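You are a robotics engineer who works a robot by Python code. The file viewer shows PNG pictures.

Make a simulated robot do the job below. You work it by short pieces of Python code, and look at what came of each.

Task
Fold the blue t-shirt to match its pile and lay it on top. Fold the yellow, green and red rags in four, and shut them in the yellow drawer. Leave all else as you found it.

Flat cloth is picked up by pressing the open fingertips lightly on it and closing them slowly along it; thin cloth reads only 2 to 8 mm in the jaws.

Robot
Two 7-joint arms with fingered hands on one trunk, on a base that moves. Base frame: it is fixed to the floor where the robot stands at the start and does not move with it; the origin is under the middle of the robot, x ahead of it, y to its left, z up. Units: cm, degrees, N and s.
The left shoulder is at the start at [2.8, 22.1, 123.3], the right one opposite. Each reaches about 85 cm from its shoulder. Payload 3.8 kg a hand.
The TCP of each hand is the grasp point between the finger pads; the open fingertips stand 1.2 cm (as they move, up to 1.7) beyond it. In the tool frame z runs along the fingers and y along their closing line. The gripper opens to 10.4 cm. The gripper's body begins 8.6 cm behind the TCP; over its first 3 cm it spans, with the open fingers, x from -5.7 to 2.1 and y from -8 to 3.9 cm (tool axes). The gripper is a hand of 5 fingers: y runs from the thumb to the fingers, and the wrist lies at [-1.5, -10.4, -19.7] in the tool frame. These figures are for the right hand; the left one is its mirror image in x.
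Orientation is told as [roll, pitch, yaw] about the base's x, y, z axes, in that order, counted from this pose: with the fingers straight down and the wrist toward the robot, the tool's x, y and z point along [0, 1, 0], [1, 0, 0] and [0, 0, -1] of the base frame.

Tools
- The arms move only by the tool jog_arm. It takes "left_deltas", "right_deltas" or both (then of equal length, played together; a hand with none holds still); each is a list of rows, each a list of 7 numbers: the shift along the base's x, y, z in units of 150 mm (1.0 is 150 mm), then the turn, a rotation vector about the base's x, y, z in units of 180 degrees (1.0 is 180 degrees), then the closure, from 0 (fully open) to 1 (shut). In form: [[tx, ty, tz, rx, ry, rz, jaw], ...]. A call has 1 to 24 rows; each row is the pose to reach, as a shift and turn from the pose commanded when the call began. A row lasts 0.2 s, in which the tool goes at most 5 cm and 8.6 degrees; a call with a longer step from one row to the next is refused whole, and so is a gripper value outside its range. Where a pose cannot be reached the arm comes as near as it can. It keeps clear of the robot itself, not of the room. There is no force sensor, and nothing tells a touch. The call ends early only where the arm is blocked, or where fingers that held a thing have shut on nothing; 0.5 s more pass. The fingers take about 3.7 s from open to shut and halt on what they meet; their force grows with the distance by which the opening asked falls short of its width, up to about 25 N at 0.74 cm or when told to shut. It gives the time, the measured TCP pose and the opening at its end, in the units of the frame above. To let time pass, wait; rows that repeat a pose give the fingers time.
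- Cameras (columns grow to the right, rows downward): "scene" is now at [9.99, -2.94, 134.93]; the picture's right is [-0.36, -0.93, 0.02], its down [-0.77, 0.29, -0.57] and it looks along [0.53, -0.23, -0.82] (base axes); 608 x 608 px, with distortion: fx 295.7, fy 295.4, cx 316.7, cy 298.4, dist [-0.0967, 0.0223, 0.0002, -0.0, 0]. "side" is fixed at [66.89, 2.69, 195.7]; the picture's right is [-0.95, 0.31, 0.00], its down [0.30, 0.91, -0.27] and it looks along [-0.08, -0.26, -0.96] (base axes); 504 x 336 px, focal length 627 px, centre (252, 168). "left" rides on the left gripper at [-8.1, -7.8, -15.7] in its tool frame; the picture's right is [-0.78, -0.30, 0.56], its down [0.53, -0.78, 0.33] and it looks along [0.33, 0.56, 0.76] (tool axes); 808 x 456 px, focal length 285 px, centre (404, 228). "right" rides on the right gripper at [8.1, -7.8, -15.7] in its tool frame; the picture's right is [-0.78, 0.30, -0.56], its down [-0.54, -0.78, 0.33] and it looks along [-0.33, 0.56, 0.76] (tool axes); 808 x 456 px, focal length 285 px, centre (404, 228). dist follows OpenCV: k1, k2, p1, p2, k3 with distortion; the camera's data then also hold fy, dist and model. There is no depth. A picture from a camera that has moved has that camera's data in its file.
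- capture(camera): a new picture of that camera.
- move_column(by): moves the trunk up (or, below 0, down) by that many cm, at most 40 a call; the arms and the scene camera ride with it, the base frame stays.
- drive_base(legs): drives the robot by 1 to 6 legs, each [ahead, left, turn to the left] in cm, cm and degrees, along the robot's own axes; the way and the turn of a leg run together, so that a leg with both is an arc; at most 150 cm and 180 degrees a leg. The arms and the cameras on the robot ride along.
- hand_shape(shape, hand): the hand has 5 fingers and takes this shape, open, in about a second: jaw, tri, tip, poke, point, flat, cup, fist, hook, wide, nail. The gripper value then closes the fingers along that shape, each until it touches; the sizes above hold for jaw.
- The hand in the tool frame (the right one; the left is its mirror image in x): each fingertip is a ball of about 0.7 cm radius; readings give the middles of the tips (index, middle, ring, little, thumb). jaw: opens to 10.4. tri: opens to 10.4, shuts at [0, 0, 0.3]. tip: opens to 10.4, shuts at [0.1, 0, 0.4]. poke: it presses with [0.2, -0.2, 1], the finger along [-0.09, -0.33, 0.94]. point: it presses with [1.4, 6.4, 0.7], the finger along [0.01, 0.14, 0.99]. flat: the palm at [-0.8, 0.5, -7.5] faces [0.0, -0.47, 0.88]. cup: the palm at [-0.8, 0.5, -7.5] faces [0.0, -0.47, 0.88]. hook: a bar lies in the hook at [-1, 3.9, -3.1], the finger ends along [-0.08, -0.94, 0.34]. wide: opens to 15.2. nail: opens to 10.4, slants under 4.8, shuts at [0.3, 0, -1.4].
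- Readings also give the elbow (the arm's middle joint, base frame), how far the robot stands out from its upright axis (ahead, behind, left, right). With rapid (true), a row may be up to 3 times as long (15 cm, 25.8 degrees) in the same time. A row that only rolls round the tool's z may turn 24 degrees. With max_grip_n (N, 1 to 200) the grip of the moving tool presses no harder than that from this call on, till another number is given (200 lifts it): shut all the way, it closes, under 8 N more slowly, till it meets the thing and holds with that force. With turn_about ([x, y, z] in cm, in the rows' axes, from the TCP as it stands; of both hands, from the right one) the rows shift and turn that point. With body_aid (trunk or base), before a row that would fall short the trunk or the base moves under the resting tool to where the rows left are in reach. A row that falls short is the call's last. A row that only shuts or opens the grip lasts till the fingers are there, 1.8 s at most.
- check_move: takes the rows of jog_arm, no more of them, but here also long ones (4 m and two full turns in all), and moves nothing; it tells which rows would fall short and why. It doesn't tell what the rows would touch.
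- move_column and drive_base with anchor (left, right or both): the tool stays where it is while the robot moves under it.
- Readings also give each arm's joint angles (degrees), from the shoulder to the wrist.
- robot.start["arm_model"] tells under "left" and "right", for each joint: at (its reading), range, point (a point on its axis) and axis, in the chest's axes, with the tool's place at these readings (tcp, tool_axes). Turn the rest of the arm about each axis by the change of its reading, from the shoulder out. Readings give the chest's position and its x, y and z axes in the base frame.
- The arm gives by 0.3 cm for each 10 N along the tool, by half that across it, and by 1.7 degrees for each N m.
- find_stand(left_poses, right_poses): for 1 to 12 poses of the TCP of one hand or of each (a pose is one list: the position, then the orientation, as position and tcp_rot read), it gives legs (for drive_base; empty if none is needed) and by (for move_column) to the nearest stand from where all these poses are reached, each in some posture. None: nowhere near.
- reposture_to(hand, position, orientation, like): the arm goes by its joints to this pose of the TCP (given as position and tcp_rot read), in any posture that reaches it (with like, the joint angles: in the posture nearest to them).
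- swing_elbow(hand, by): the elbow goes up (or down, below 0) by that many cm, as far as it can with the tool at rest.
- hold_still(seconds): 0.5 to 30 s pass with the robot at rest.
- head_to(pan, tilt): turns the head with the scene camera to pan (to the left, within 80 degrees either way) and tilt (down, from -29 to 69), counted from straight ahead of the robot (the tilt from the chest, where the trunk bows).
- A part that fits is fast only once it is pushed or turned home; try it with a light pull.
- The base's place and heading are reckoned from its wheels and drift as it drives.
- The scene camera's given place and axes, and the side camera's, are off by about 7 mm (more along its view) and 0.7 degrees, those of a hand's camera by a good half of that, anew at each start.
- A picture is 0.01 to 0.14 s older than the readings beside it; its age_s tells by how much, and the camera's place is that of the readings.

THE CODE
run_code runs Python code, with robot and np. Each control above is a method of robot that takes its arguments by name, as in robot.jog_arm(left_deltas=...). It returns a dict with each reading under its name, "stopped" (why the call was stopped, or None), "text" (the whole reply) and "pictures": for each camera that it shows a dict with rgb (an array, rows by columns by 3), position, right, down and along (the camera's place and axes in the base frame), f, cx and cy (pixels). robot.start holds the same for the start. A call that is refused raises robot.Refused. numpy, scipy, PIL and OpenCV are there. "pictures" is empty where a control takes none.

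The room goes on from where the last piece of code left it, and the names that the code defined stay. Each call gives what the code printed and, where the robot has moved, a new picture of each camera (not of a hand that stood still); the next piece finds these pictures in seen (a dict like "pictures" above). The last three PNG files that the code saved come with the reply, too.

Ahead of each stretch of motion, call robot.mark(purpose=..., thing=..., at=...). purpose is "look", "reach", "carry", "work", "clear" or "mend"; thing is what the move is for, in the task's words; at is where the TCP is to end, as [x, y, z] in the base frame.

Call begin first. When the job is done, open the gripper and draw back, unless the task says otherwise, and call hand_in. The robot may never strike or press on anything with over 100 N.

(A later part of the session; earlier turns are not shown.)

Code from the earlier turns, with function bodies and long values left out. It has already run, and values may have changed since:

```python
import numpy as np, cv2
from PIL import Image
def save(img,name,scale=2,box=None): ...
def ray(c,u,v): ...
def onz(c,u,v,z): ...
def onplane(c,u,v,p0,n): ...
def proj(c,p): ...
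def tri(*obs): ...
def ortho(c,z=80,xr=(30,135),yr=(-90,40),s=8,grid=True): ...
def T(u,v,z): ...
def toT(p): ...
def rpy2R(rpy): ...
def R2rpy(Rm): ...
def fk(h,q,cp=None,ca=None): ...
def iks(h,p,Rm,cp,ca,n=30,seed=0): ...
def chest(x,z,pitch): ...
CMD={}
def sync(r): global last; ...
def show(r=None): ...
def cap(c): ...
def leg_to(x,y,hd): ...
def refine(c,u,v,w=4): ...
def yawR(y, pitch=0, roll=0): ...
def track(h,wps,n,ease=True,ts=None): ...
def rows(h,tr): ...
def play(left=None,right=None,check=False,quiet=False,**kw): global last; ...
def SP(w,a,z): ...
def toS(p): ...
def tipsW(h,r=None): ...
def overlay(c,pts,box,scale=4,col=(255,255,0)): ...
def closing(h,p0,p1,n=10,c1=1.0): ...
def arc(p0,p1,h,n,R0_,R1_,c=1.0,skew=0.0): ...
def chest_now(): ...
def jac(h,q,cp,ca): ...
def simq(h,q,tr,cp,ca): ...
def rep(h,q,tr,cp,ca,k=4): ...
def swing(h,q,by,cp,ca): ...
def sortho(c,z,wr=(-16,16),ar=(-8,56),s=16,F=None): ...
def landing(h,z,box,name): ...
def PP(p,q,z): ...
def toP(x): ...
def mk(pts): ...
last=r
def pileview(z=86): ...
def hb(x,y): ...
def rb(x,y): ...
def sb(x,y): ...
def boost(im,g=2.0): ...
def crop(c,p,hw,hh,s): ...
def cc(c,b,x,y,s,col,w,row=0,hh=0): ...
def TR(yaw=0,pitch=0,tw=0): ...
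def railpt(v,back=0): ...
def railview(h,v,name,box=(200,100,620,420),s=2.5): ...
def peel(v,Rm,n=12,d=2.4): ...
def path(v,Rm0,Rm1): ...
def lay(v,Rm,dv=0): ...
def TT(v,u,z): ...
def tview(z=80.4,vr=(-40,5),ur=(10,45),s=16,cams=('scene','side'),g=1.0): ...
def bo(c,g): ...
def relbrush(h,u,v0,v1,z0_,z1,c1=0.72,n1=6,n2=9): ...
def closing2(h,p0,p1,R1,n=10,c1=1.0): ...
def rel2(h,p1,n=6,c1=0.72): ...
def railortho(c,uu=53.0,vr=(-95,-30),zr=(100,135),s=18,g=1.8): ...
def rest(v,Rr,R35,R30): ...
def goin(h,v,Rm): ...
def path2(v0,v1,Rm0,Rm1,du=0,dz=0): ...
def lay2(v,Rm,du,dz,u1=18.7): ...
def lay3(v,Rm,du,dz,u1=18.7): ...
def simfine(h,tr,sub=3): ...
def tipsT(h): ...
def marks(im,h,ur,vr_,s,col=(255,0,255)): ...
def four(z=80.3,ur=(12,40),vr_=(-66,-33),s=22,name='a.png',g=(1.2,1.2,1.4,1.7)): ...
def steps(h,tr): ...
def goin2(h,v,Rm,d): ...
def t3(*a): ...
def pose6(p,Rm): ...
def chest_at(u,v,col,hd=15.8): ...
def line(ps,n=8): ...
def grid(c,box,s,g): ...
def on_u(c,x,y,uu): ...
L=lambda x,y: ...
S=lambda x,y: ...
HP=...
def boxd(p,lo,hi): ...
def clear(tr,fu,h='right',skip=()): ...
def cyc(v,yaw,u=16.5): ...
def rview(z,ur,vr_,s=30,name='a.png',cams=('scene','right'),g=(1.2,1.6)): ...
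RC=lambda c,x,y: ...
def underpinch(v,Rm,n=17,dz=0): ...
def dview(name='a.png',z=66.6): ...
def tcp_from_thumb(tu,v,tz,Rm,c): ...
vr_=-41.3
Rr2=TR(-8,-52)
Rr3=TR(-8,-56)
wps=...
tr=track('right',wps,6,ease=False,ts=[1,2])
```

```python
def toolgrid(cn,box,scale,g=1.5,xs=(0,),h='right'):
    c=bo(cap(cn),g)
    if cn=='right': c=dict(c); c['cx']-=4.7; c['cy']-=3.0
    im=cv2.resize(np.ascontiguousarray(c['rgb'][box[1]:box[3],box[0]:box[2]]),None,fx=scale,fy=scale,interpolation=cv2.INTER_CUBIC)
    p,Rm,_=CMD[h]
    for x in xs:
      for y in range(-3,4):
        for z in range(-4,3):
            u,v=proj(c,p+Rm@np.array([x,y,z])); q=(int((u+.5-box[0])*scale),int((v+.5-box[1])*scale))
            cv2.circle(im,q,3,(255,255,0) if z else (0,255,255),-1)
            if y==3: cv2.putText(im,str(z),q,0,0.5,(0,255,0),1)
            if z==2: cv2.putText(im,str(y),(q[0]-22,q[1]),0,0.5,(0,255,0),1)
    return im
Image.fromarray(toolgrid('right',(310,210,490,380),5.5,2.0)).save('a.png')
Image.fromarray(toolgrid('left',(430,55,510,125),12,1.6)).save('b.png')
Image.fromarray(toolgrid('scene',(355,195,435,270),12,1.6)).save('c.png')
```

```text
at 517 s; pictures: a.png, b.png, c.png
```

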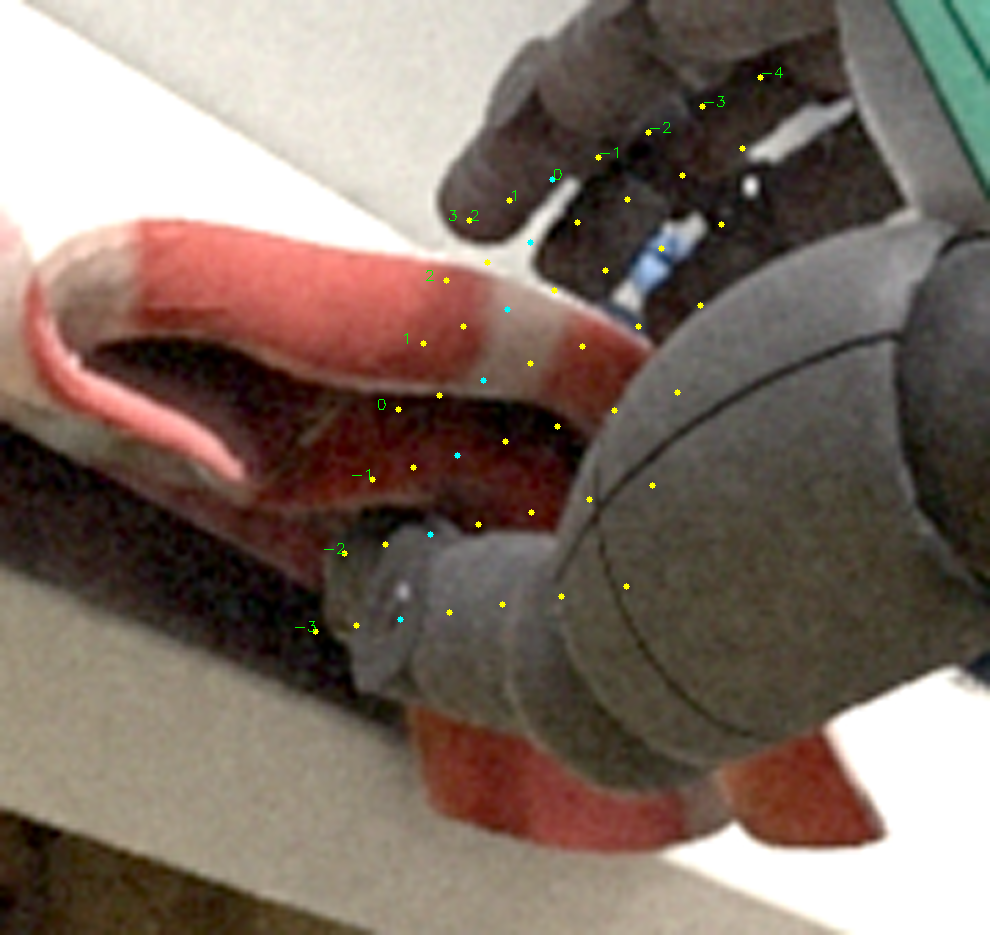

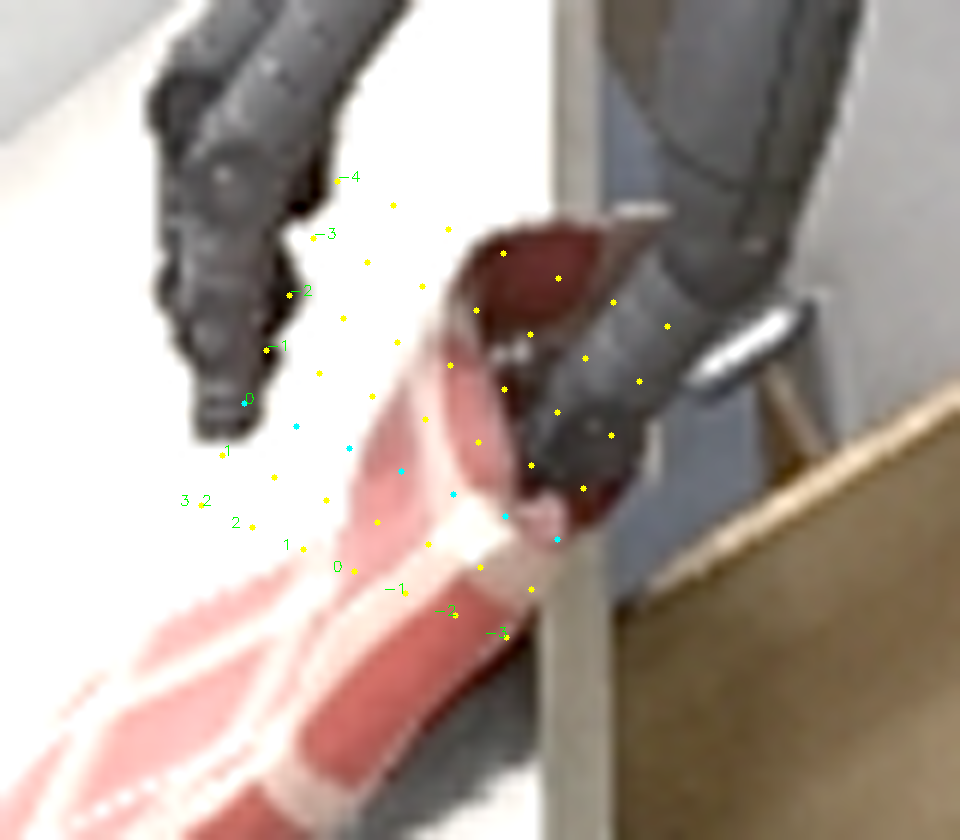

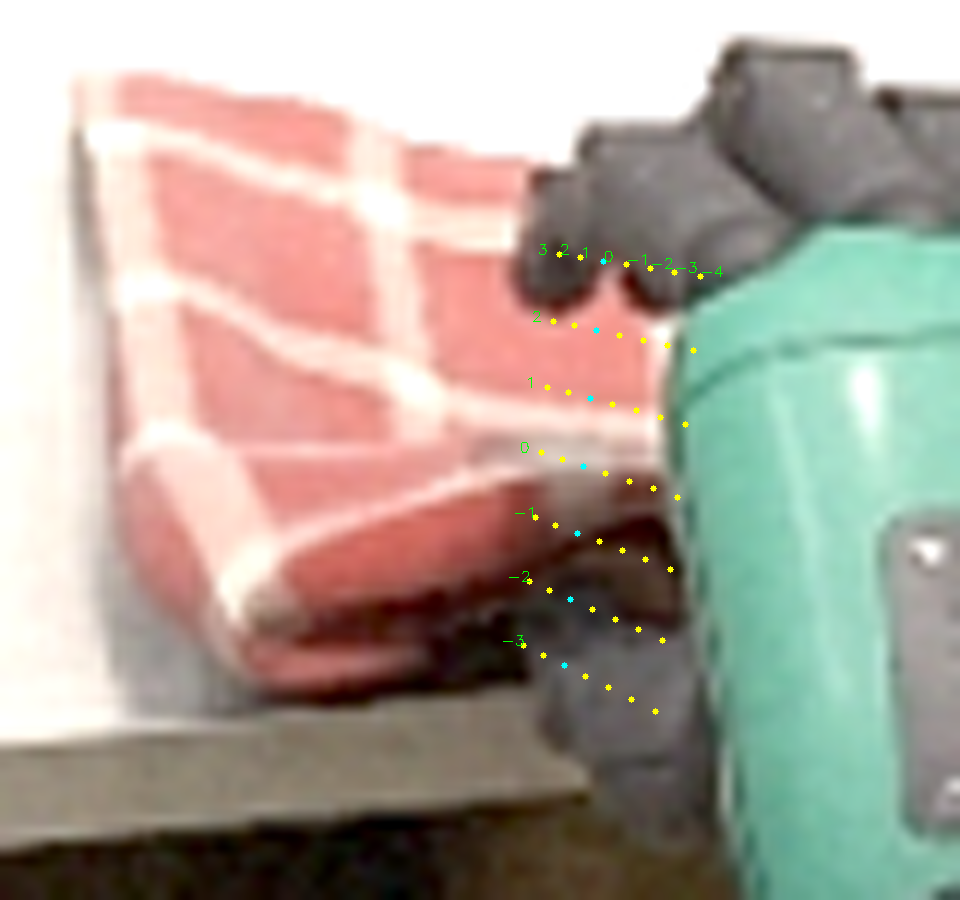

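```python
wps=[(tcp_from_thumb(0.45,vr_-0.15,81.5,Rr3,0.83),Rr3,0.83),(tcp_from_thumb(0.55,vr_-0.15,81.5,Rr3,1.0),Rr3,1.0)]
tr=track('right',wps,8,ease=False,ts=[1,2]); tr+=[tr[-1]]
print(steps('right',tr),clear(tr,-21.9))
robot.mark(purpose='reach',thing='red rag',at=wps[-1][0].tolist())
r=play(right=tr,max_grip_n=16)
print(tipsT('right'))
Image.fromarray(toolgrid('right',(310,210,490,380),5.5,2.0)).save('a.png')
Image.fromarray(toolgrid('left',(430,55,510,125),12,1.3)).save('b.png')
Image.fromarray(toolgrid('scene',(355,195,435,270),12,1.4)).save('c.png')
```

```text
(np.float64(0.23), np.float64(0.0)) [(np.float64(0.2), 'top', 3), (np.float64(0.0), 'top', 3), (np.float64(-0.2), 'top', 3), (np.float64(-0.3), 'top', 3), (np.float64(-0.4), 'top', 3), (np.float64(-0.4), 'top', 3), (np.float64(-0.3), 'top', 3), (np.float64(-0.2), 'top', 3), (np.float64(-0.2), 'top', 3)]
stopped: None t 519.4 base [-8.8, -19.22, 15.6] out [60.0, 37.0, 56.0, 56.0] chest [-4.75, -18.29, 106.66] pitch 14.5 trunk [-14.6, 31.0]
  left p [35.78, 21.44, 92.77] T [-1.9 11.  92.8] rot [-0.2, -22.2, -56.3] w 4.12 q [89, 76, -70, 92, -41, 66, 114] elbT [-38.  34. 104.]
  right p [52.5, -28.34, 82.27] T [  0.6 -41.5  82.3] rot [-0.5, -56.1, 8.4] w 0.68 q [77, 71, -102, 126, -43, -74, 116] elbT [-37. -65.  99.]
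  err right [-0.06 -0.03  0.02] tips [[0.59, 1.03, 0.44], [-1.12, 0.98, 0.33], [-2.78, 0.72, 0.1], [-4.21, 0.83, -1.17], [-0.01, -0.55, 0.06]]
[[1.64, -41.02, 82.88], [1.29, -42.7, 82.9], [0.73, -44.3, 82.83], [-0.45, -45.57, 83.63], [0.37, -41.46, 81.78]]
at 520 s; pictures: scene, right, side, a.png, b.png, c.png
```

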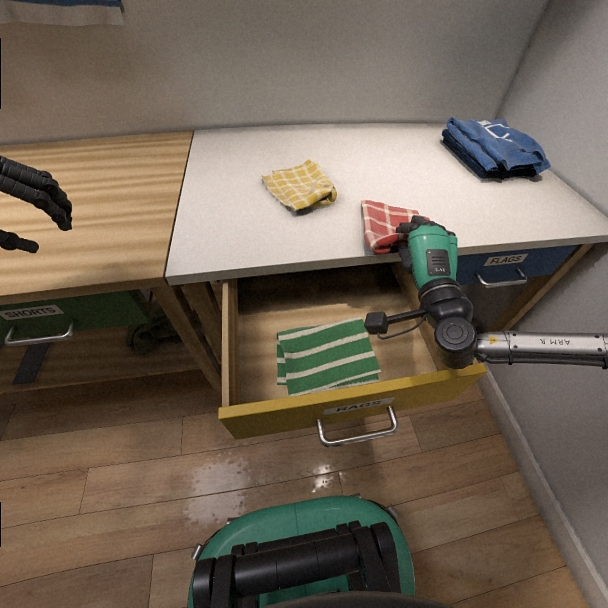

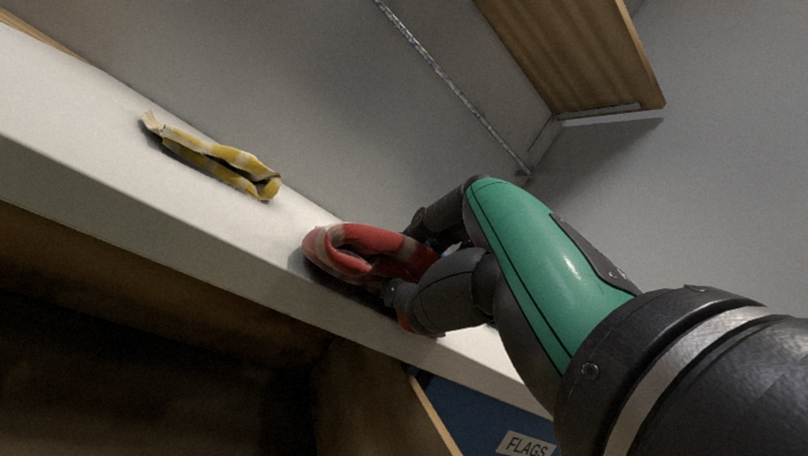

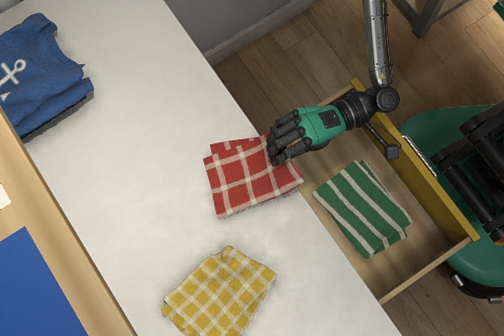

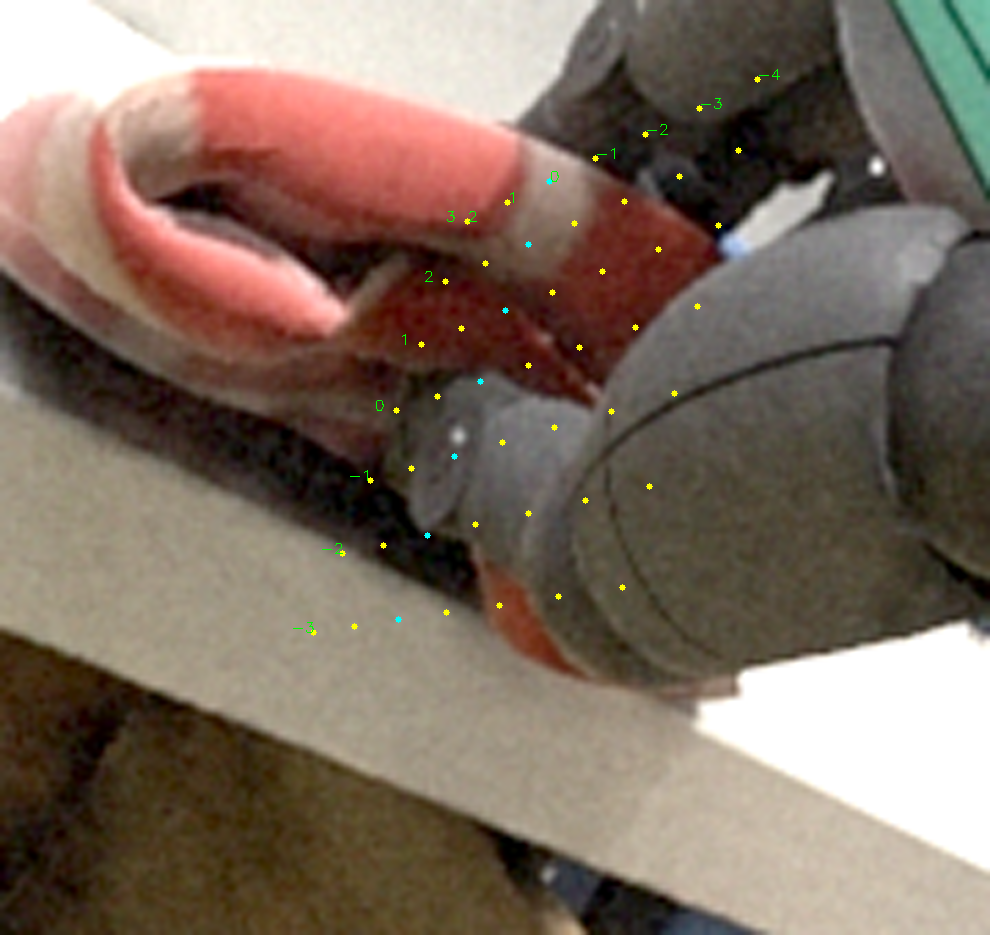

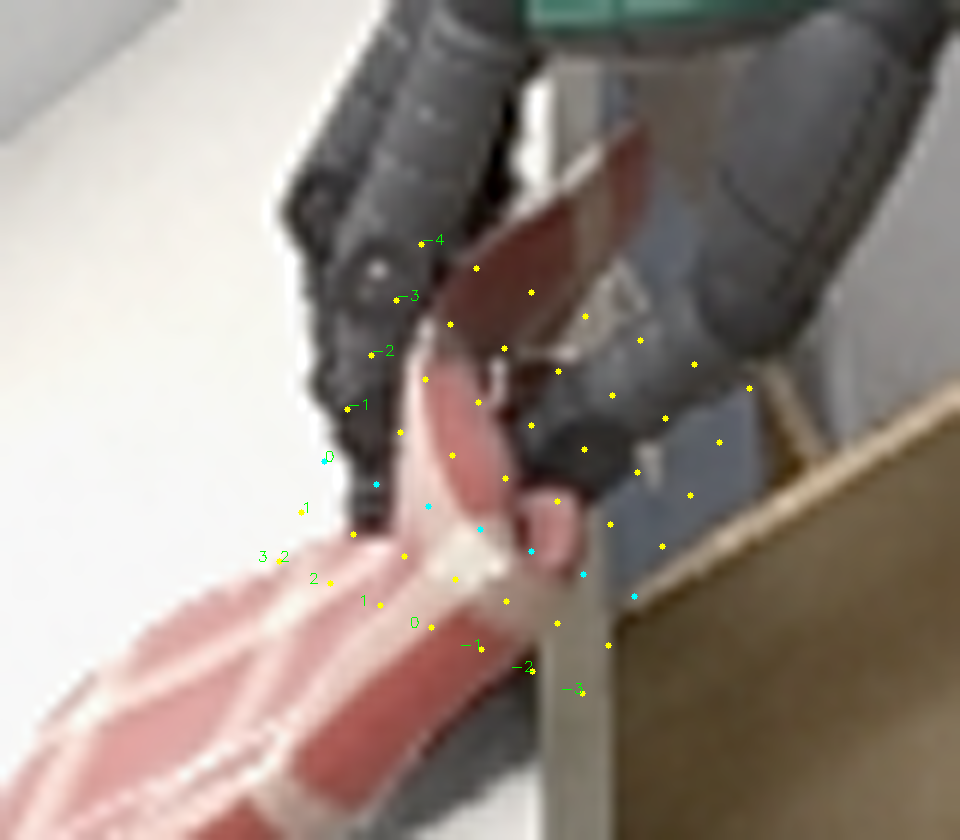

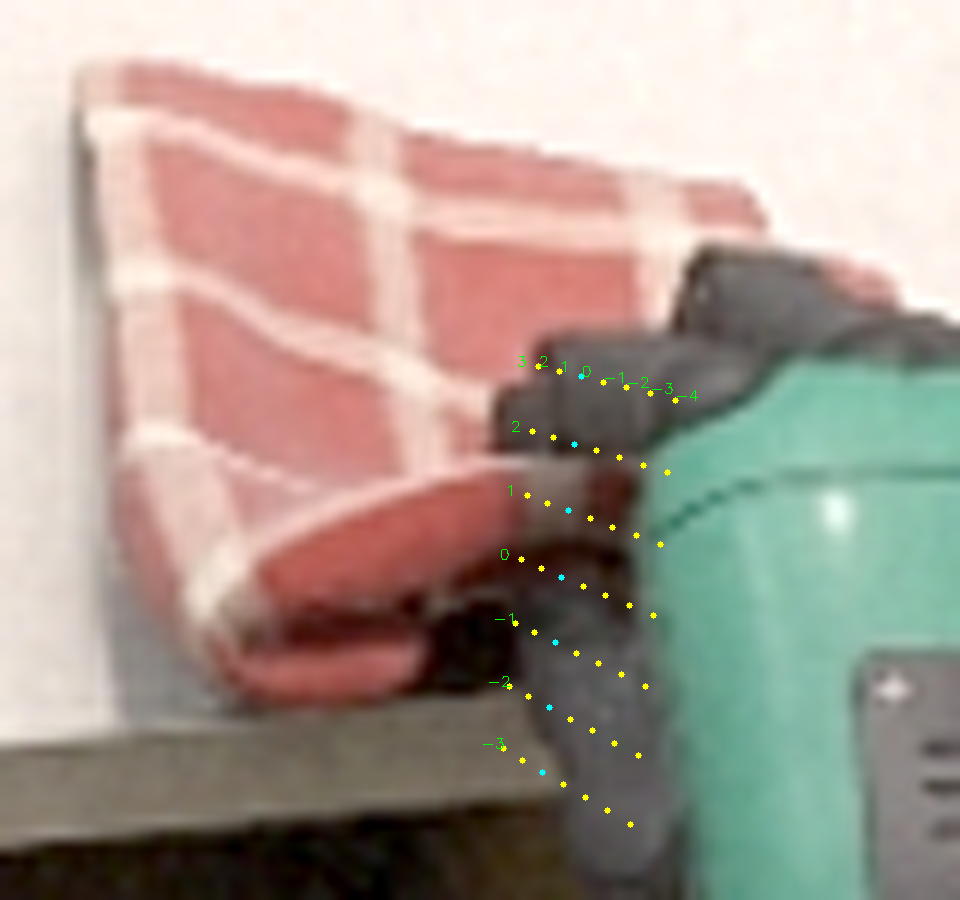

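```python
v0=vr_-0.15
wps=[(T(1.3,v0,85.3),TR(-8,-44),1.0),(T(3.2,v0,90.5),TR(-8,-28),1.0)]
tr=track('right',wps,8)
print(steps('right',tr))
robot.mark(purpose='carry',thing='red rag',at=wps[-1][0].tolist())
r=play(right=tr)
save(bo(cap('right'),1.6)['rgb'],'a.png',3.2,(250,170,530,440))
save(bo(cap('left'),1.3)['rgb'],'b.png',6,(390,10,550,160))
save(bo(cap('scene'),1.2)['rgb'],'c.png',6,(340,150,490,290))
```

```text
(np.float64(1.39), np.float64(4.32))
stopped: None t 521.8 base [-8.8, -19.22, 15.5] out [62.0, 37.0, 56.0, 56.0] chest [-4.76, -18.29, 106.69] pitch 14.4 trunk [-14.6, 31.0]
  left p [35.78, 21.44, 92.77] T [-1.9 11.  92.8] rot [-0.2, -22.2, -56.3] w 4.12 q [89, 76, -70, 92, -41, 66, 114] elbT [-38.  34. 104.]
  right p [54.96, -27.65, 90.54] T [  3.2 -41.5  90.5] rot [0.0, -27.8, 8.0] w 0.48 q [100, 73, -90, 128, 23, -64, 80] elbT [-37. -65. 105.]
  err right [-0.01 -0.04  0.04] tips [[0.76, 1.08, 0.4], [-1.16, 0.95, 0.28], [-2.72, 0.51, 0.06], [-4.14, 0.69, -1.2], [0.1, -0.72, 0.24]]
at 522 s; pictures: scene, right, side, a.png, b.png, c.png
```

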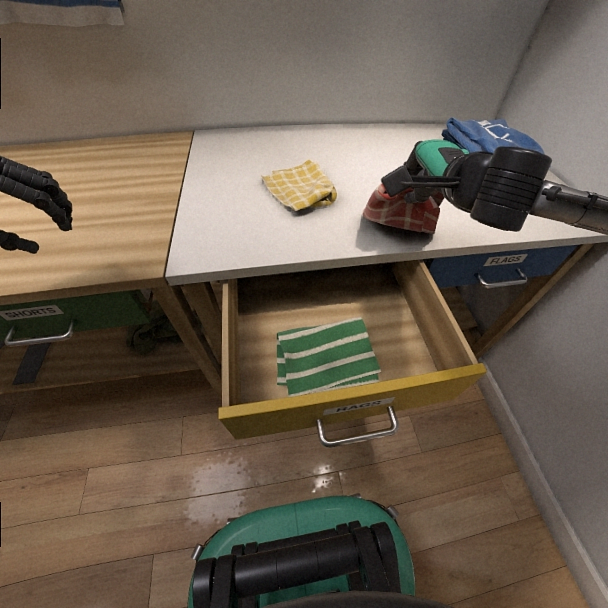

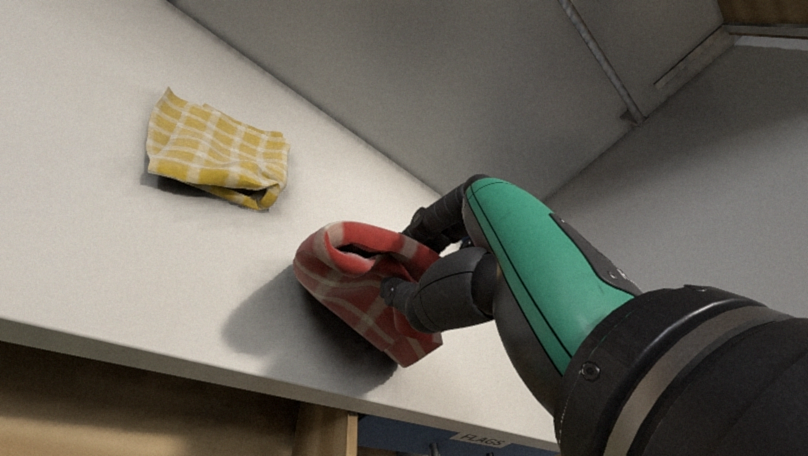

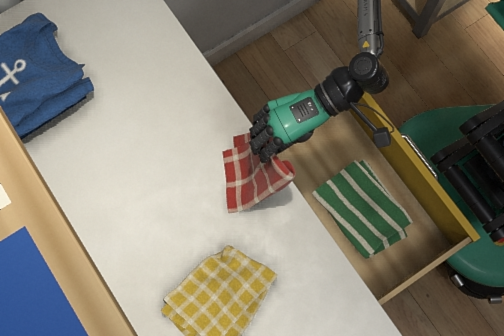

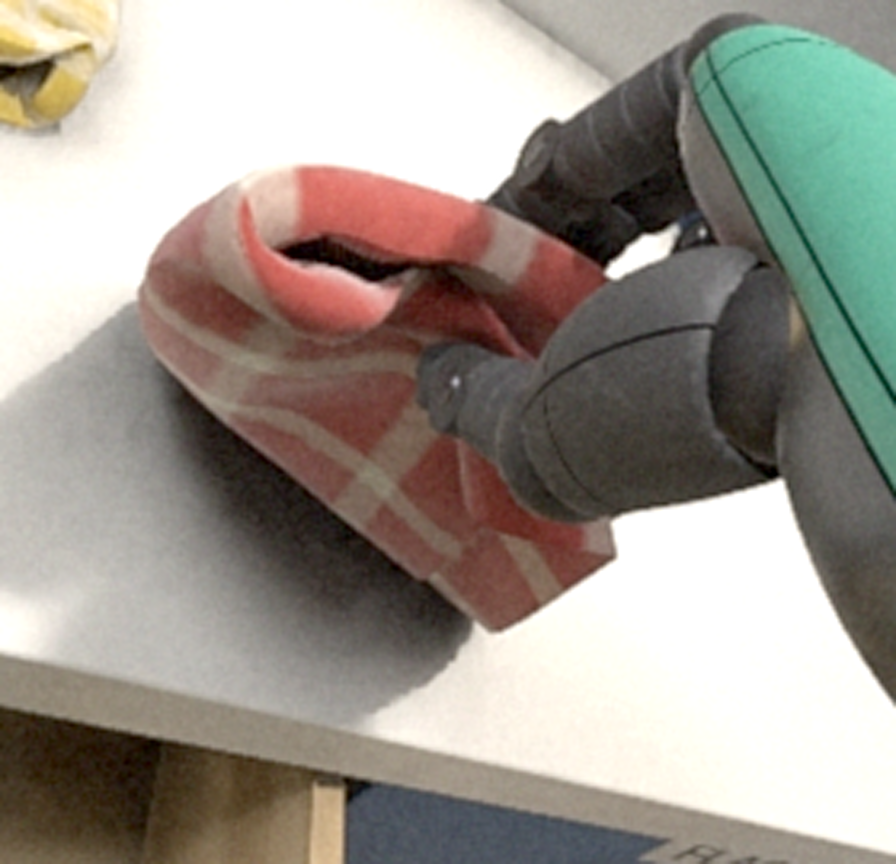

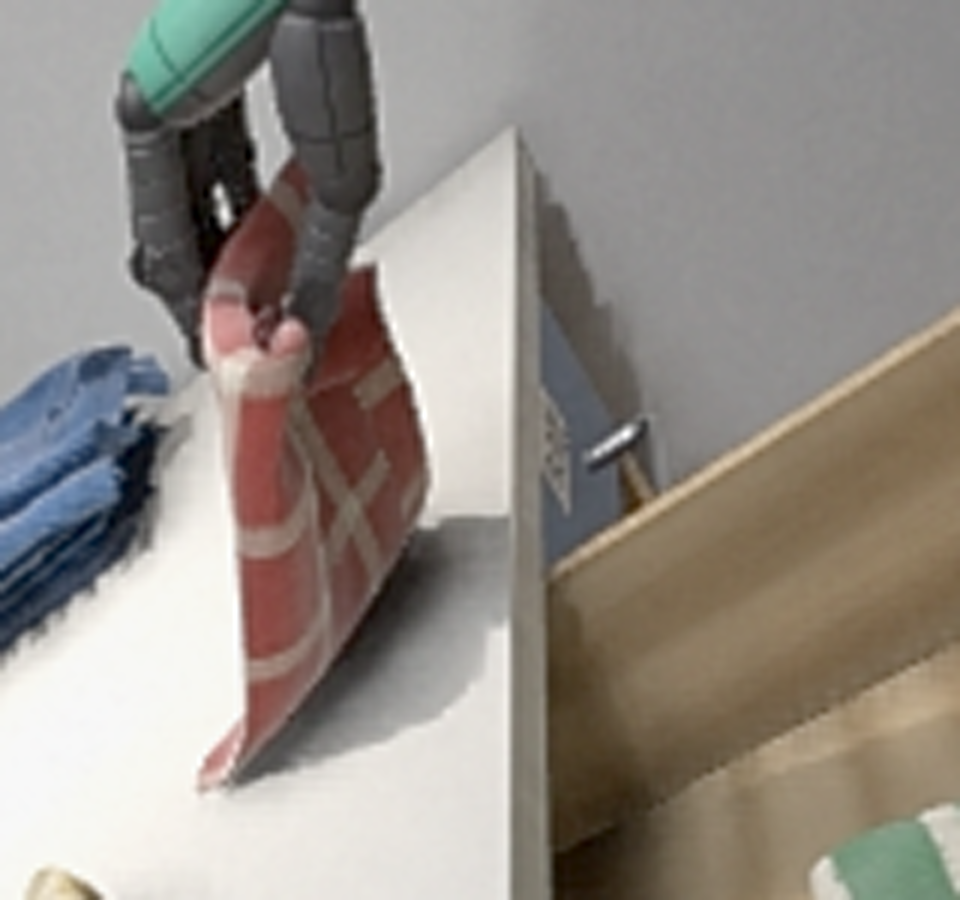

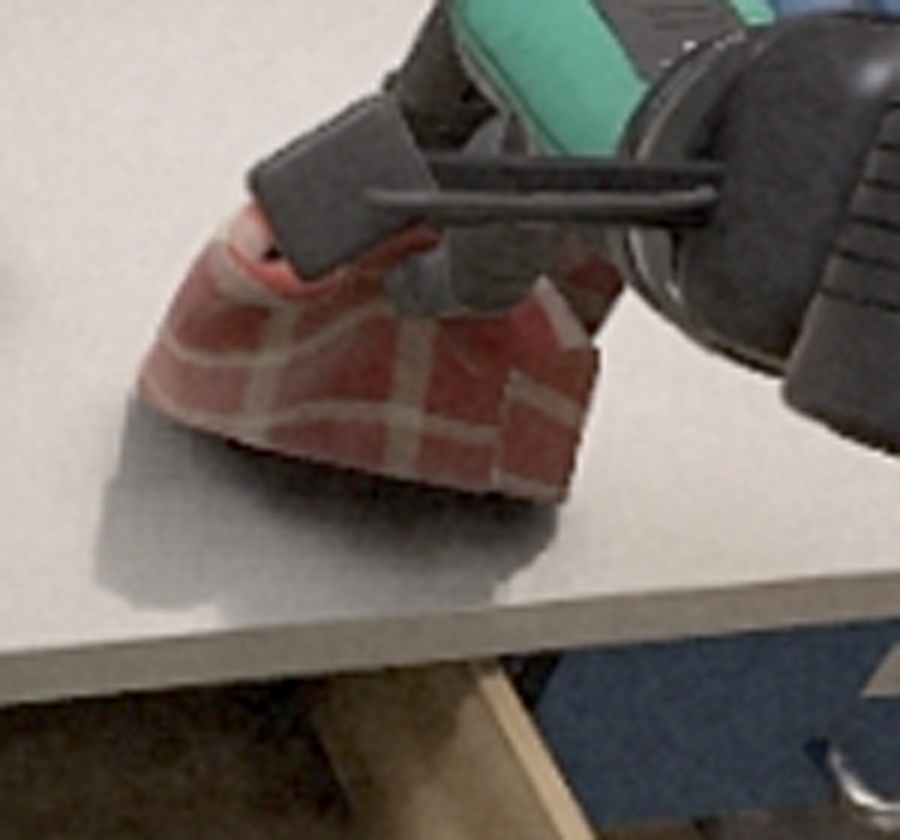

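```python
print(HP)
cp,ca=chest_now()
def lay_path(uu,v_touch,L,zf,pe,yaw=88):
    return [(T(1.0,-39.5,96.0),TR(8,-18),1.0),(T(-7,-29,95.5),TR(52,-4),1.0),(T(uu,v_touch+0.5,88),TR(yaw,4),1.0),(T(uu,v_touch,zf+L+0.8),TR(yaw,4),1.0),
            (T(uu,v_touch-4.6,zf+L-2.6),TR(yaw,-2),1.0),(T(uu,v_touch-9.2,zf+L-7),TR(yaw,-8),1.0),(T(uu,v_touch-12,zf+2.4),TR(yaw,pe),1.0)]
wps=lay_path(-11.5,-18.5,13,67.0,-14)
tr=track('right',wps,30)
print(steps('right',tr)); print(clear(tr,-21.9)[10:])
rep('right',np.array(last['right_joint angles']),tr,cp,ca,2)
```

```text
[((0.6, 2.6, 0.4), 0.8), ((-2.8, 2.7, 0), 0.8), ((-4.2, 2.9, -1.2), 0.8), ((0, -2.8, 0.3), 0.8), ((0.8, 4.6, -3.5), 1.1), ((-4.6, 4.2, -4.5), 1.1), ((0.8, 3, -8), 1.5), ((-4.5, 3, -8.5), 1.4), ((0, -5, -4), 1.1), ((0.3, -6, -8.5), 2), ((-1.5, -4, -13), 3.6), ((-1.5, -10.4, -19.7), 5), ((8.1, -7.8, -15.7), 2.8), ((4, -9, -17.5), 1.5)]
(np.float64(3.52), np.float64(5.95))
[(np.float64(15.1), 'top', 0), (np.float64(15.1), 'top', 0), (np.float64(15.2), 'top', 1), (np.float64(15.1), 'top', 1), (np.float64(14.9), 'top', 1), (np.float64(14.4), 'top', 1), (np.float64(13.8), 'top', 1), (np.float64(12.9), 'top', 1), (np.float64(12.0), 'top', 1), (np.float64(10.9), 'top', 2), (np.float64(9.0), 'lw', 0), (np.float64(6.6), 'lw', 0), (np.float64(6.0), 'lw', 0), (np.float64(6.2), 'top', 5), (np.float64(5.8), 'top', 5), (np.float64(5.7), 'top', 5), (np.float64(5.7), 'top', 5), (np.float64(4.3), 'floor', 3), (np.float64(2.8), 'floor', 3), (np.float64(1.4), 'floor', 3)]
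   right 0 [101, 74, -89, 128, 27, -63, 76] elbT [-37. -66. 105.] wrT [-15. -41. 104.] res 0.0
   right 2 [105, 76, -86, 127, 40, -60, 65] elbT [-38. -66. 106.] wrT [-15. -42. 108.] res 0.0
   right 4 [109, 76, -84, 125, 55, -58, 53] elbT [-38. -66. 107.] wrT [-15. -43. 111.] res 0.0
   right 6 [110, 76, -84, 125, 65, -56, 41] elbT [-38. -66. 107.] wrT [-15. -44. 112.] res 0.0
   right 8 [110, 76, -83, 124, 75, -55, 29] elbT [-38. -66. 107.] wrT [-15. -43. 113.] res 0.0
   right 10 [111, 73, -83, 124, 85, -56, 18] elbT [-37. -65. 107.] wrT [-14. -42. 114.] res 0.0
   right 12 [111, 69, -82, 122, 94, -59, 8] elbT [-35. -65. 108.] wrT [-14. -40. 114.] res 0.0
   right 14 [111, 63, -82, 120, 99, -61, 0] elbT [-32. -63. 108.] wrT [-13. -37. 114.] res 0.0
   right 16 [109, 55, -83, 119, 101, -62, -6] elbT [-29. -61. 108.] wrT [-12. -33. 113.] res 0.0
   right 18 [107, 47, -84, 116, 102, -62, -14] elbT [-26. -58. 107.] wrT [-11. -28. 110.] res 0.0
   right 20 [103, 44, -87, 113, 101, -61, -22] elbT [-25. -57. 105.] wrT [-10. -27. 106.] res 0.0
   right 22 [97, 47, -91, 113, 97, -55, -26] elbT [-26. -57. 103.] wrT [-10. -29. 100.] res 0.0
   right 24 [90, 57, -90, 114, 103, -49, -41] elbT [-30. -61. 101.] wrT [-10. -35.  96.] res 0.0
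   right 26 [83, 62, -89, 111, 111, -46, -56] elbT [-33. -63. 100.] wrT [-10. -40.  92.] res 0.0
   right 28 [76, 65, -87, 107, 120, -44, -72] elbT [-35. -64.  99.] wrT [-11. -44.  88.] res 0.0
   right 29 [73, 65, -86, 104, 125, -44, -78] elbT [-35. -64.  98.] wrT [-11. -45.  86.] res 0.0
at 522 s; pictures: none, as the robot has not moved
```

```python
wps=[(T(1.5,-39.5,95.5),TR(8,-18),1.0),(T(-7,-29,94.5),TR(52,-4),1.0),(T(-11.3,-20,88),TR(84,3),1.0),(T(-11.5,-18.8,83.0),TR(88,3),1.0)]
tr=track('right',wps,22)
print(steps('right',tr))
play(right=tr+track('right',[wps[-1]],1)[-1:],check=True)
robot.mark(purpose='carry',thing='red rag',at=wps[-1][0].tolist())
r=play(right=tr)
save(bo(cap('right'),1.6)['rgb'],'a.png',3.2,(220,170,530,456))
save(bo(cap('left'),1.4)['rgb'],'b.png',4,(460,40,720,280))
save(bo(cap('scene'),1.4)['rgb'],'c.png',4.5,(215,220,435,430))
```

```text
(np.float64(2.15), np.float64(6.04))
every row is in reach
right fingertips at the last pose, as now bent (base frame): [[33.7, -9.1, 82.6], [35.5, -8.7, 82.7], [37.2, -8.6, 82.9], [38.5, -8.1, 84.2], [34.7, -10.6, 82.9]]
stopped: None t 527.3 base [-8.8, -19.22, 15.6] out [60.0, 37.0, 56.0, 47.0] chest [-4.83, -18.29, 106.85] pitch 14.3 trunk [-14.6, 31.0]
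  left p [35.79, 21.45, 92.77] T [-1.9 11.  92.8] rot [-0.2, -22.2, -56.3] w 4.12 q [89, 76, -70, 92, -41, 65, 113] elbT [-38.  34. 104.]
  right p [34.59, -9.86, 82.99] T [-11.6 -18.8  83. ] rot [0.2, 3.1, 104.0] w 0.48 q [100, 46, -89, 114, 100, -58, -25] elbT [-26. -57. 104.]
  err right [-0.06 -0.04 -0.01] tips [[0.76, 1.08, 0.4], [-1.16, 0.95, 0.28], [-2.72, 0.51, 0.06], [-4.14, 0.69, -1.2], [0.21, -0.69, 0.11]]
at 528 s; pictures: scene, right, side, a.png, b.png, c.png
```

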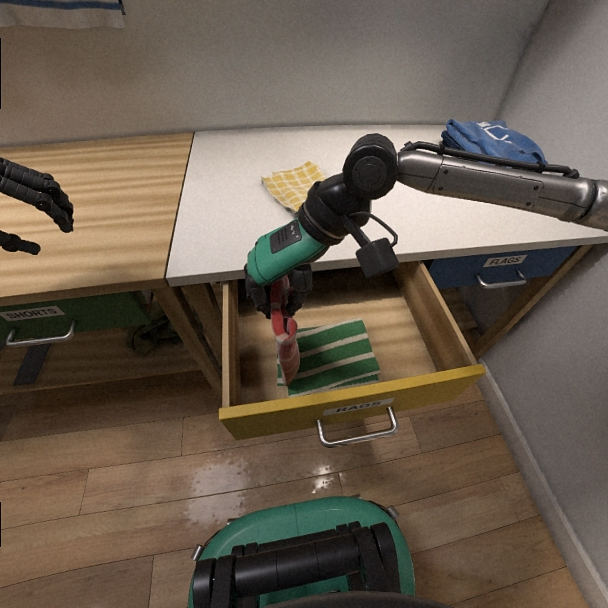

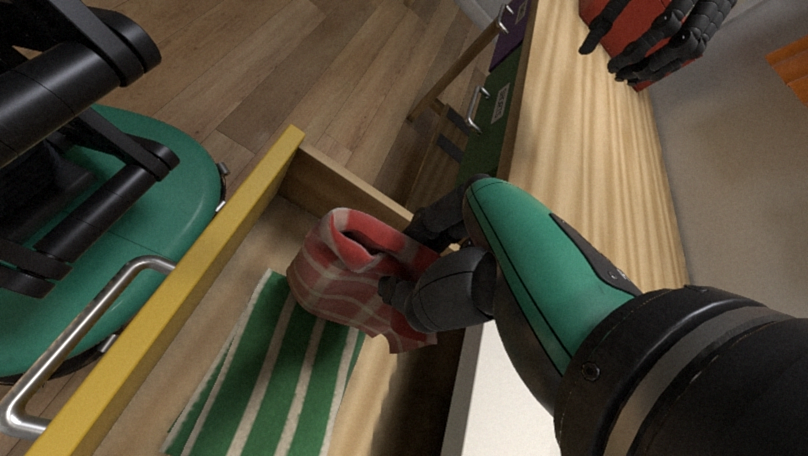

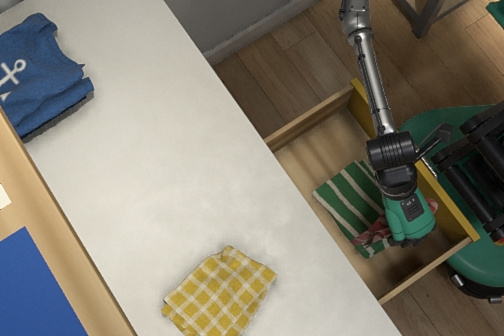

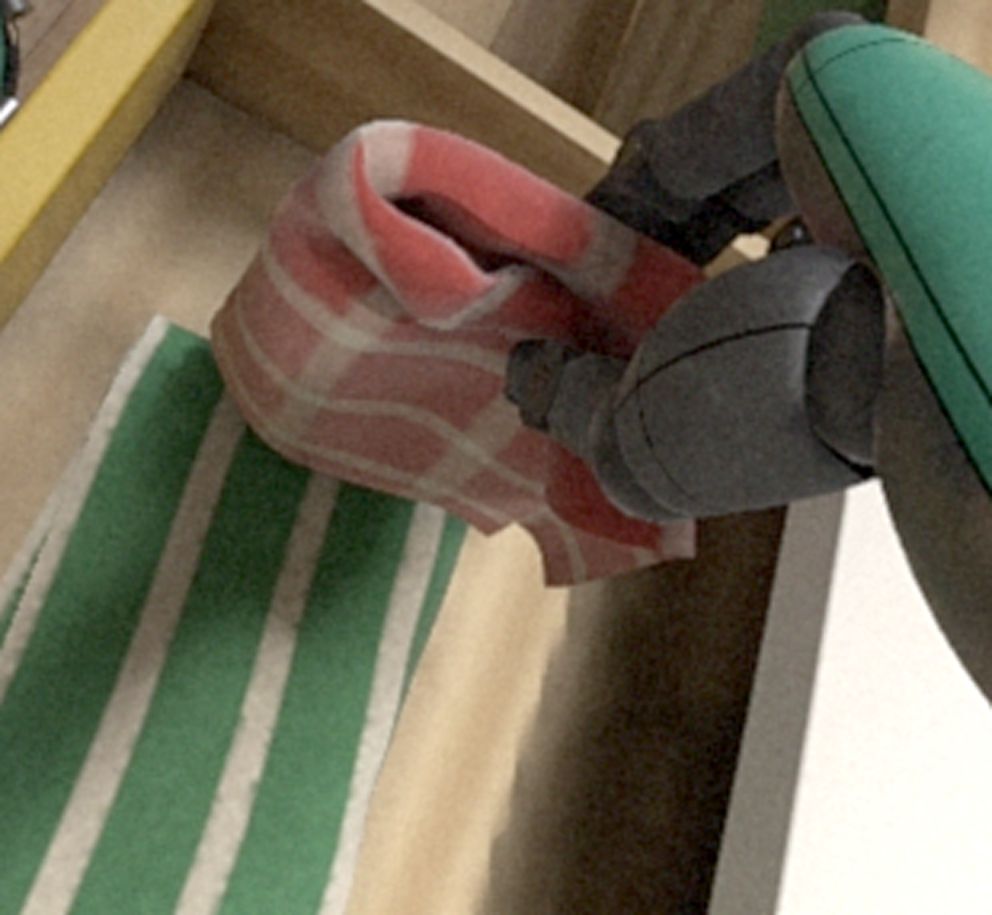

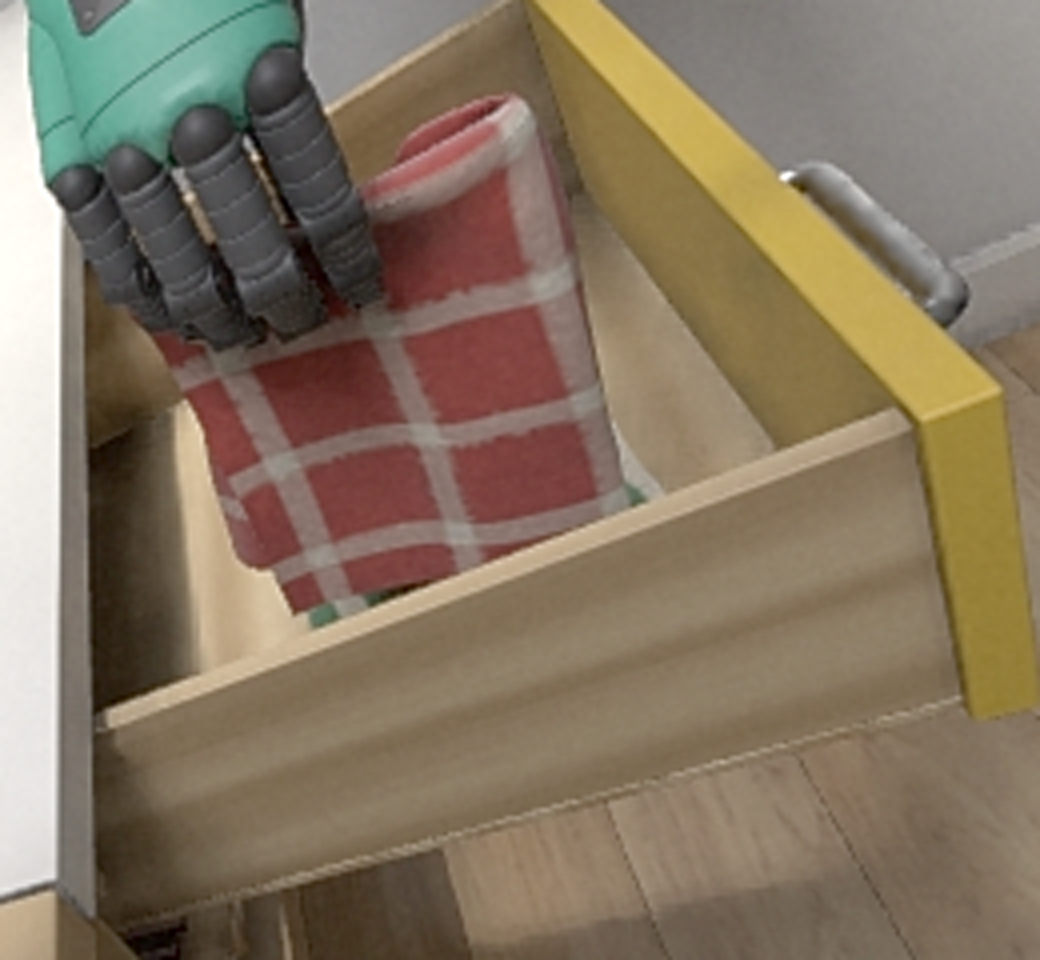

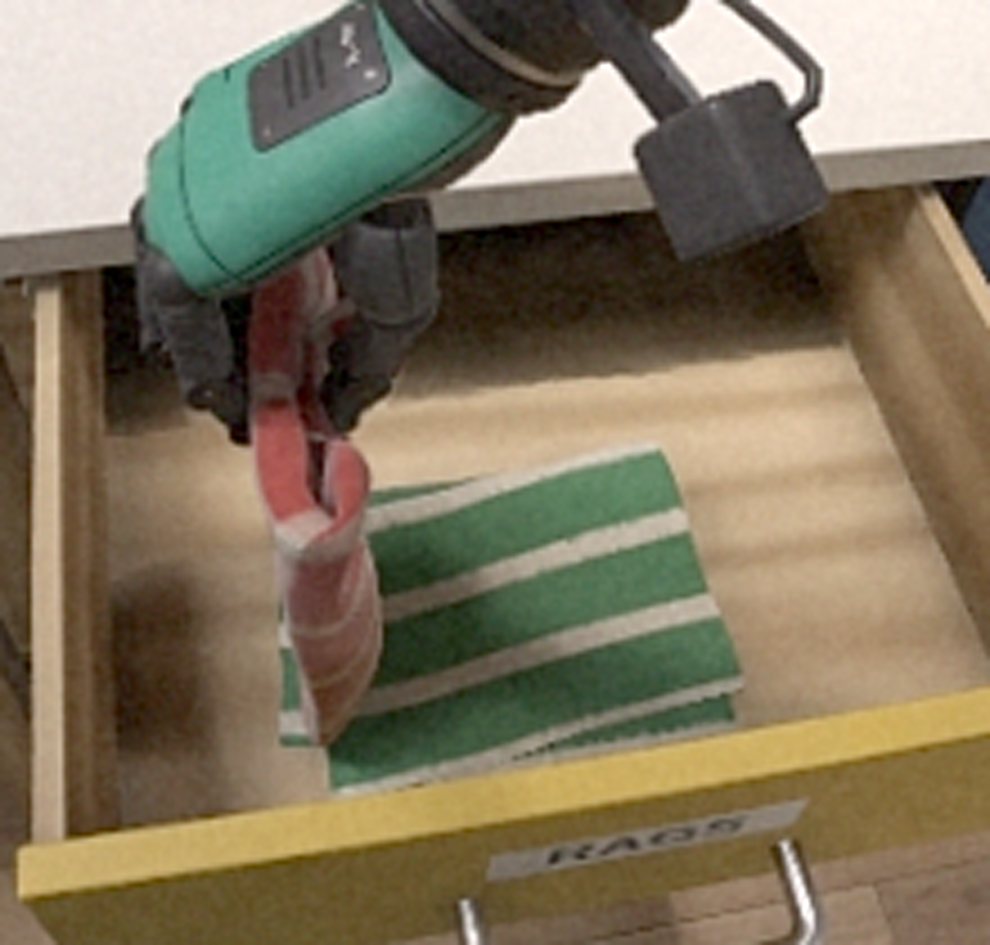

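```python
cs,cr,cl,cd=cap('scene'),cap('right'),cap('left'),cap('side')
p,e=tri((cs,287.2,384.9),RC(cr,286.3,274.7)); print('near bottom',toT(p).round(1),e)
p,e=tri((cl,533.3,193),RC(cr,372.2,336.6)); print('far bottom',toT(p).round(1),e)
p,e=tri((cl,460+245/4,40+565/4),RC(cr,220+547/3.2,170+586/3.2)); print('far bottom 2',toT(p).round(1),e)
p,e=tri((cl,460+520/4,40+110/4),RC(cr,220+360/3.2,170+135/3.2),(cs,215+295/4.5,220+545/4.5)); print('near top',toT(p).round(1),e)
p,e=tri((cs,215+332/4.5,220+790/4.5),RC(cr,220+160/3.2,170+318/3.2)); print('green near-left corner',toT(p).round(1),e)
save(bo(cd,1.4)['rgb'],'a.png',7,(310,160,450,280))
```

```text
near bottom [-16.  -18.   66.2] [0.26, 0.26]
far bottom [ -4.9 -20.5  69.2] [0.01, 0.01]
far bottom 2 [ -3.8 -21.6  71.9] [0.21, 0.21]
near top [-17.7 -18.1  85.5] [0.26, 0.21, 0.4]
green near-left corner [-17.7 -18.1  65.3] [0.26, 0.26]
at 528 s; pictures: a.png
```

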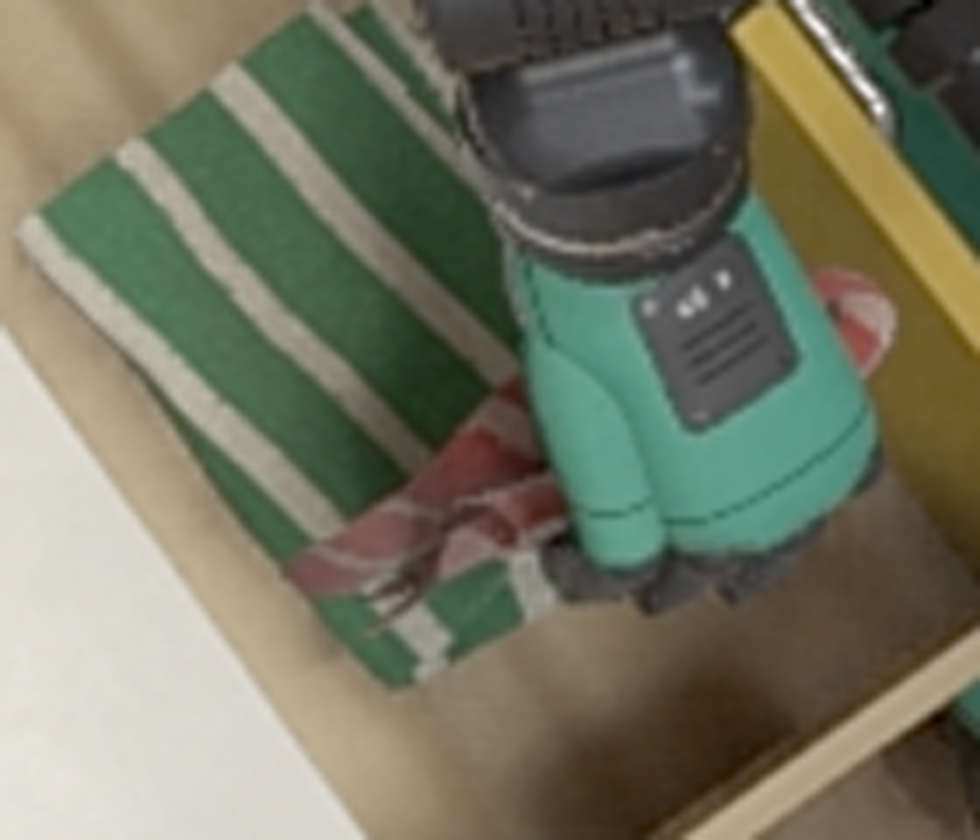

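```python
uu=-11.8
wps=[(T(uu,-18.3,80.6),TR(88,2),1.0),(T(uu,-20.8,79.0),TR(88,-3),1.0),(T(uu,-25.3,76.0),TR(88,-10),1.0),(T(uu,-28.9,72.4),TR(88,-17),1.0),(T(uu,-31.0,69.3),TR(88,-22),1.0)]
tr=track('right',wps,18)
print(steps('right',tr)); print(clear(tr,-21.9)[-6:], clear(tr,-21.9,skip=('floor',))[-4:])
play(right=tr,check=True)
robot.mark(purpose='carry',thing='red rag',at=wps[-1][0].tolist())
r=play(right=tr)
save(bo(cap('right'),1.8)['rgb'],'a.png',3.0,(200,100,530,420))
save(bo(cap('left'),1.4)['rgb'],'b.png',5,(480,60,680,240))
save(bo(cap('scene'),1.4)['rgb'],'c.png',5.5,(250,280,430,420))
```

```text
(np.float64(1.36), np.float64(1.96))
[(np.float64(5.0), 'floor', 3), (np.float64(4.0), 'floor', 3), (np.float64(3.1), 'floor', 3), (np.float64(2.3), 'floor', 3), (np.float64(1.6), 'floor', 3), (np.float64(1.0), 'floor', 3)] [(np.float64(3.9), 'front', 12), (np.float64(2.9), 'front', 12), (np.float64(2.0), 'front', 12), (np.float64(1.3), 'front', 12)]
every row is in reach
right fingertips at the last pose, as now bent (base frame): [[36.7, -20.8, 69.4], [38.5, -20.5, 69.4], [40.2, -20.4, 69.5], [41.7, -20.5, 70.7], [37.6, -22.3, 68.9]]
stopped: None t 532.1 base [-8.8, -19.22, 15.6] out [60.0, 37.0, 56.0, 55.0] chest [-4.83, -18.3, 106.81] pitch 14.3 trunk [-14.6, 31.0]
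  left p [35.78, 21.44, 92.78] T [-1.9 11.  92.8] rot [-0.2, -22.2, -56.3] w 4.12 q [89, 76, -70, 92, -41, 65, 113] elbT [-38.  34. 104.]
  right p [37.66, -21.73, 69.4] T [-11.8 -31.1  69.4] rot [-0.1, -21.9, 103.8] w 0.46 q [65, 67, -80, 101, 137, -46, -92] elbT [-37. -64.  97.]
  err right [-0.03 -0.09  0.1 ] tips [[0.76, 1.08, 0.4], [-1.16, 0.95, 0.28], [-2.72, 0.51, 0.06], [-4.14, 0.69, -1.2], [0.25, -0.5, 0.18]]
at 532 s; pictures: scene, right, side, a.png, b.png, c.png
```

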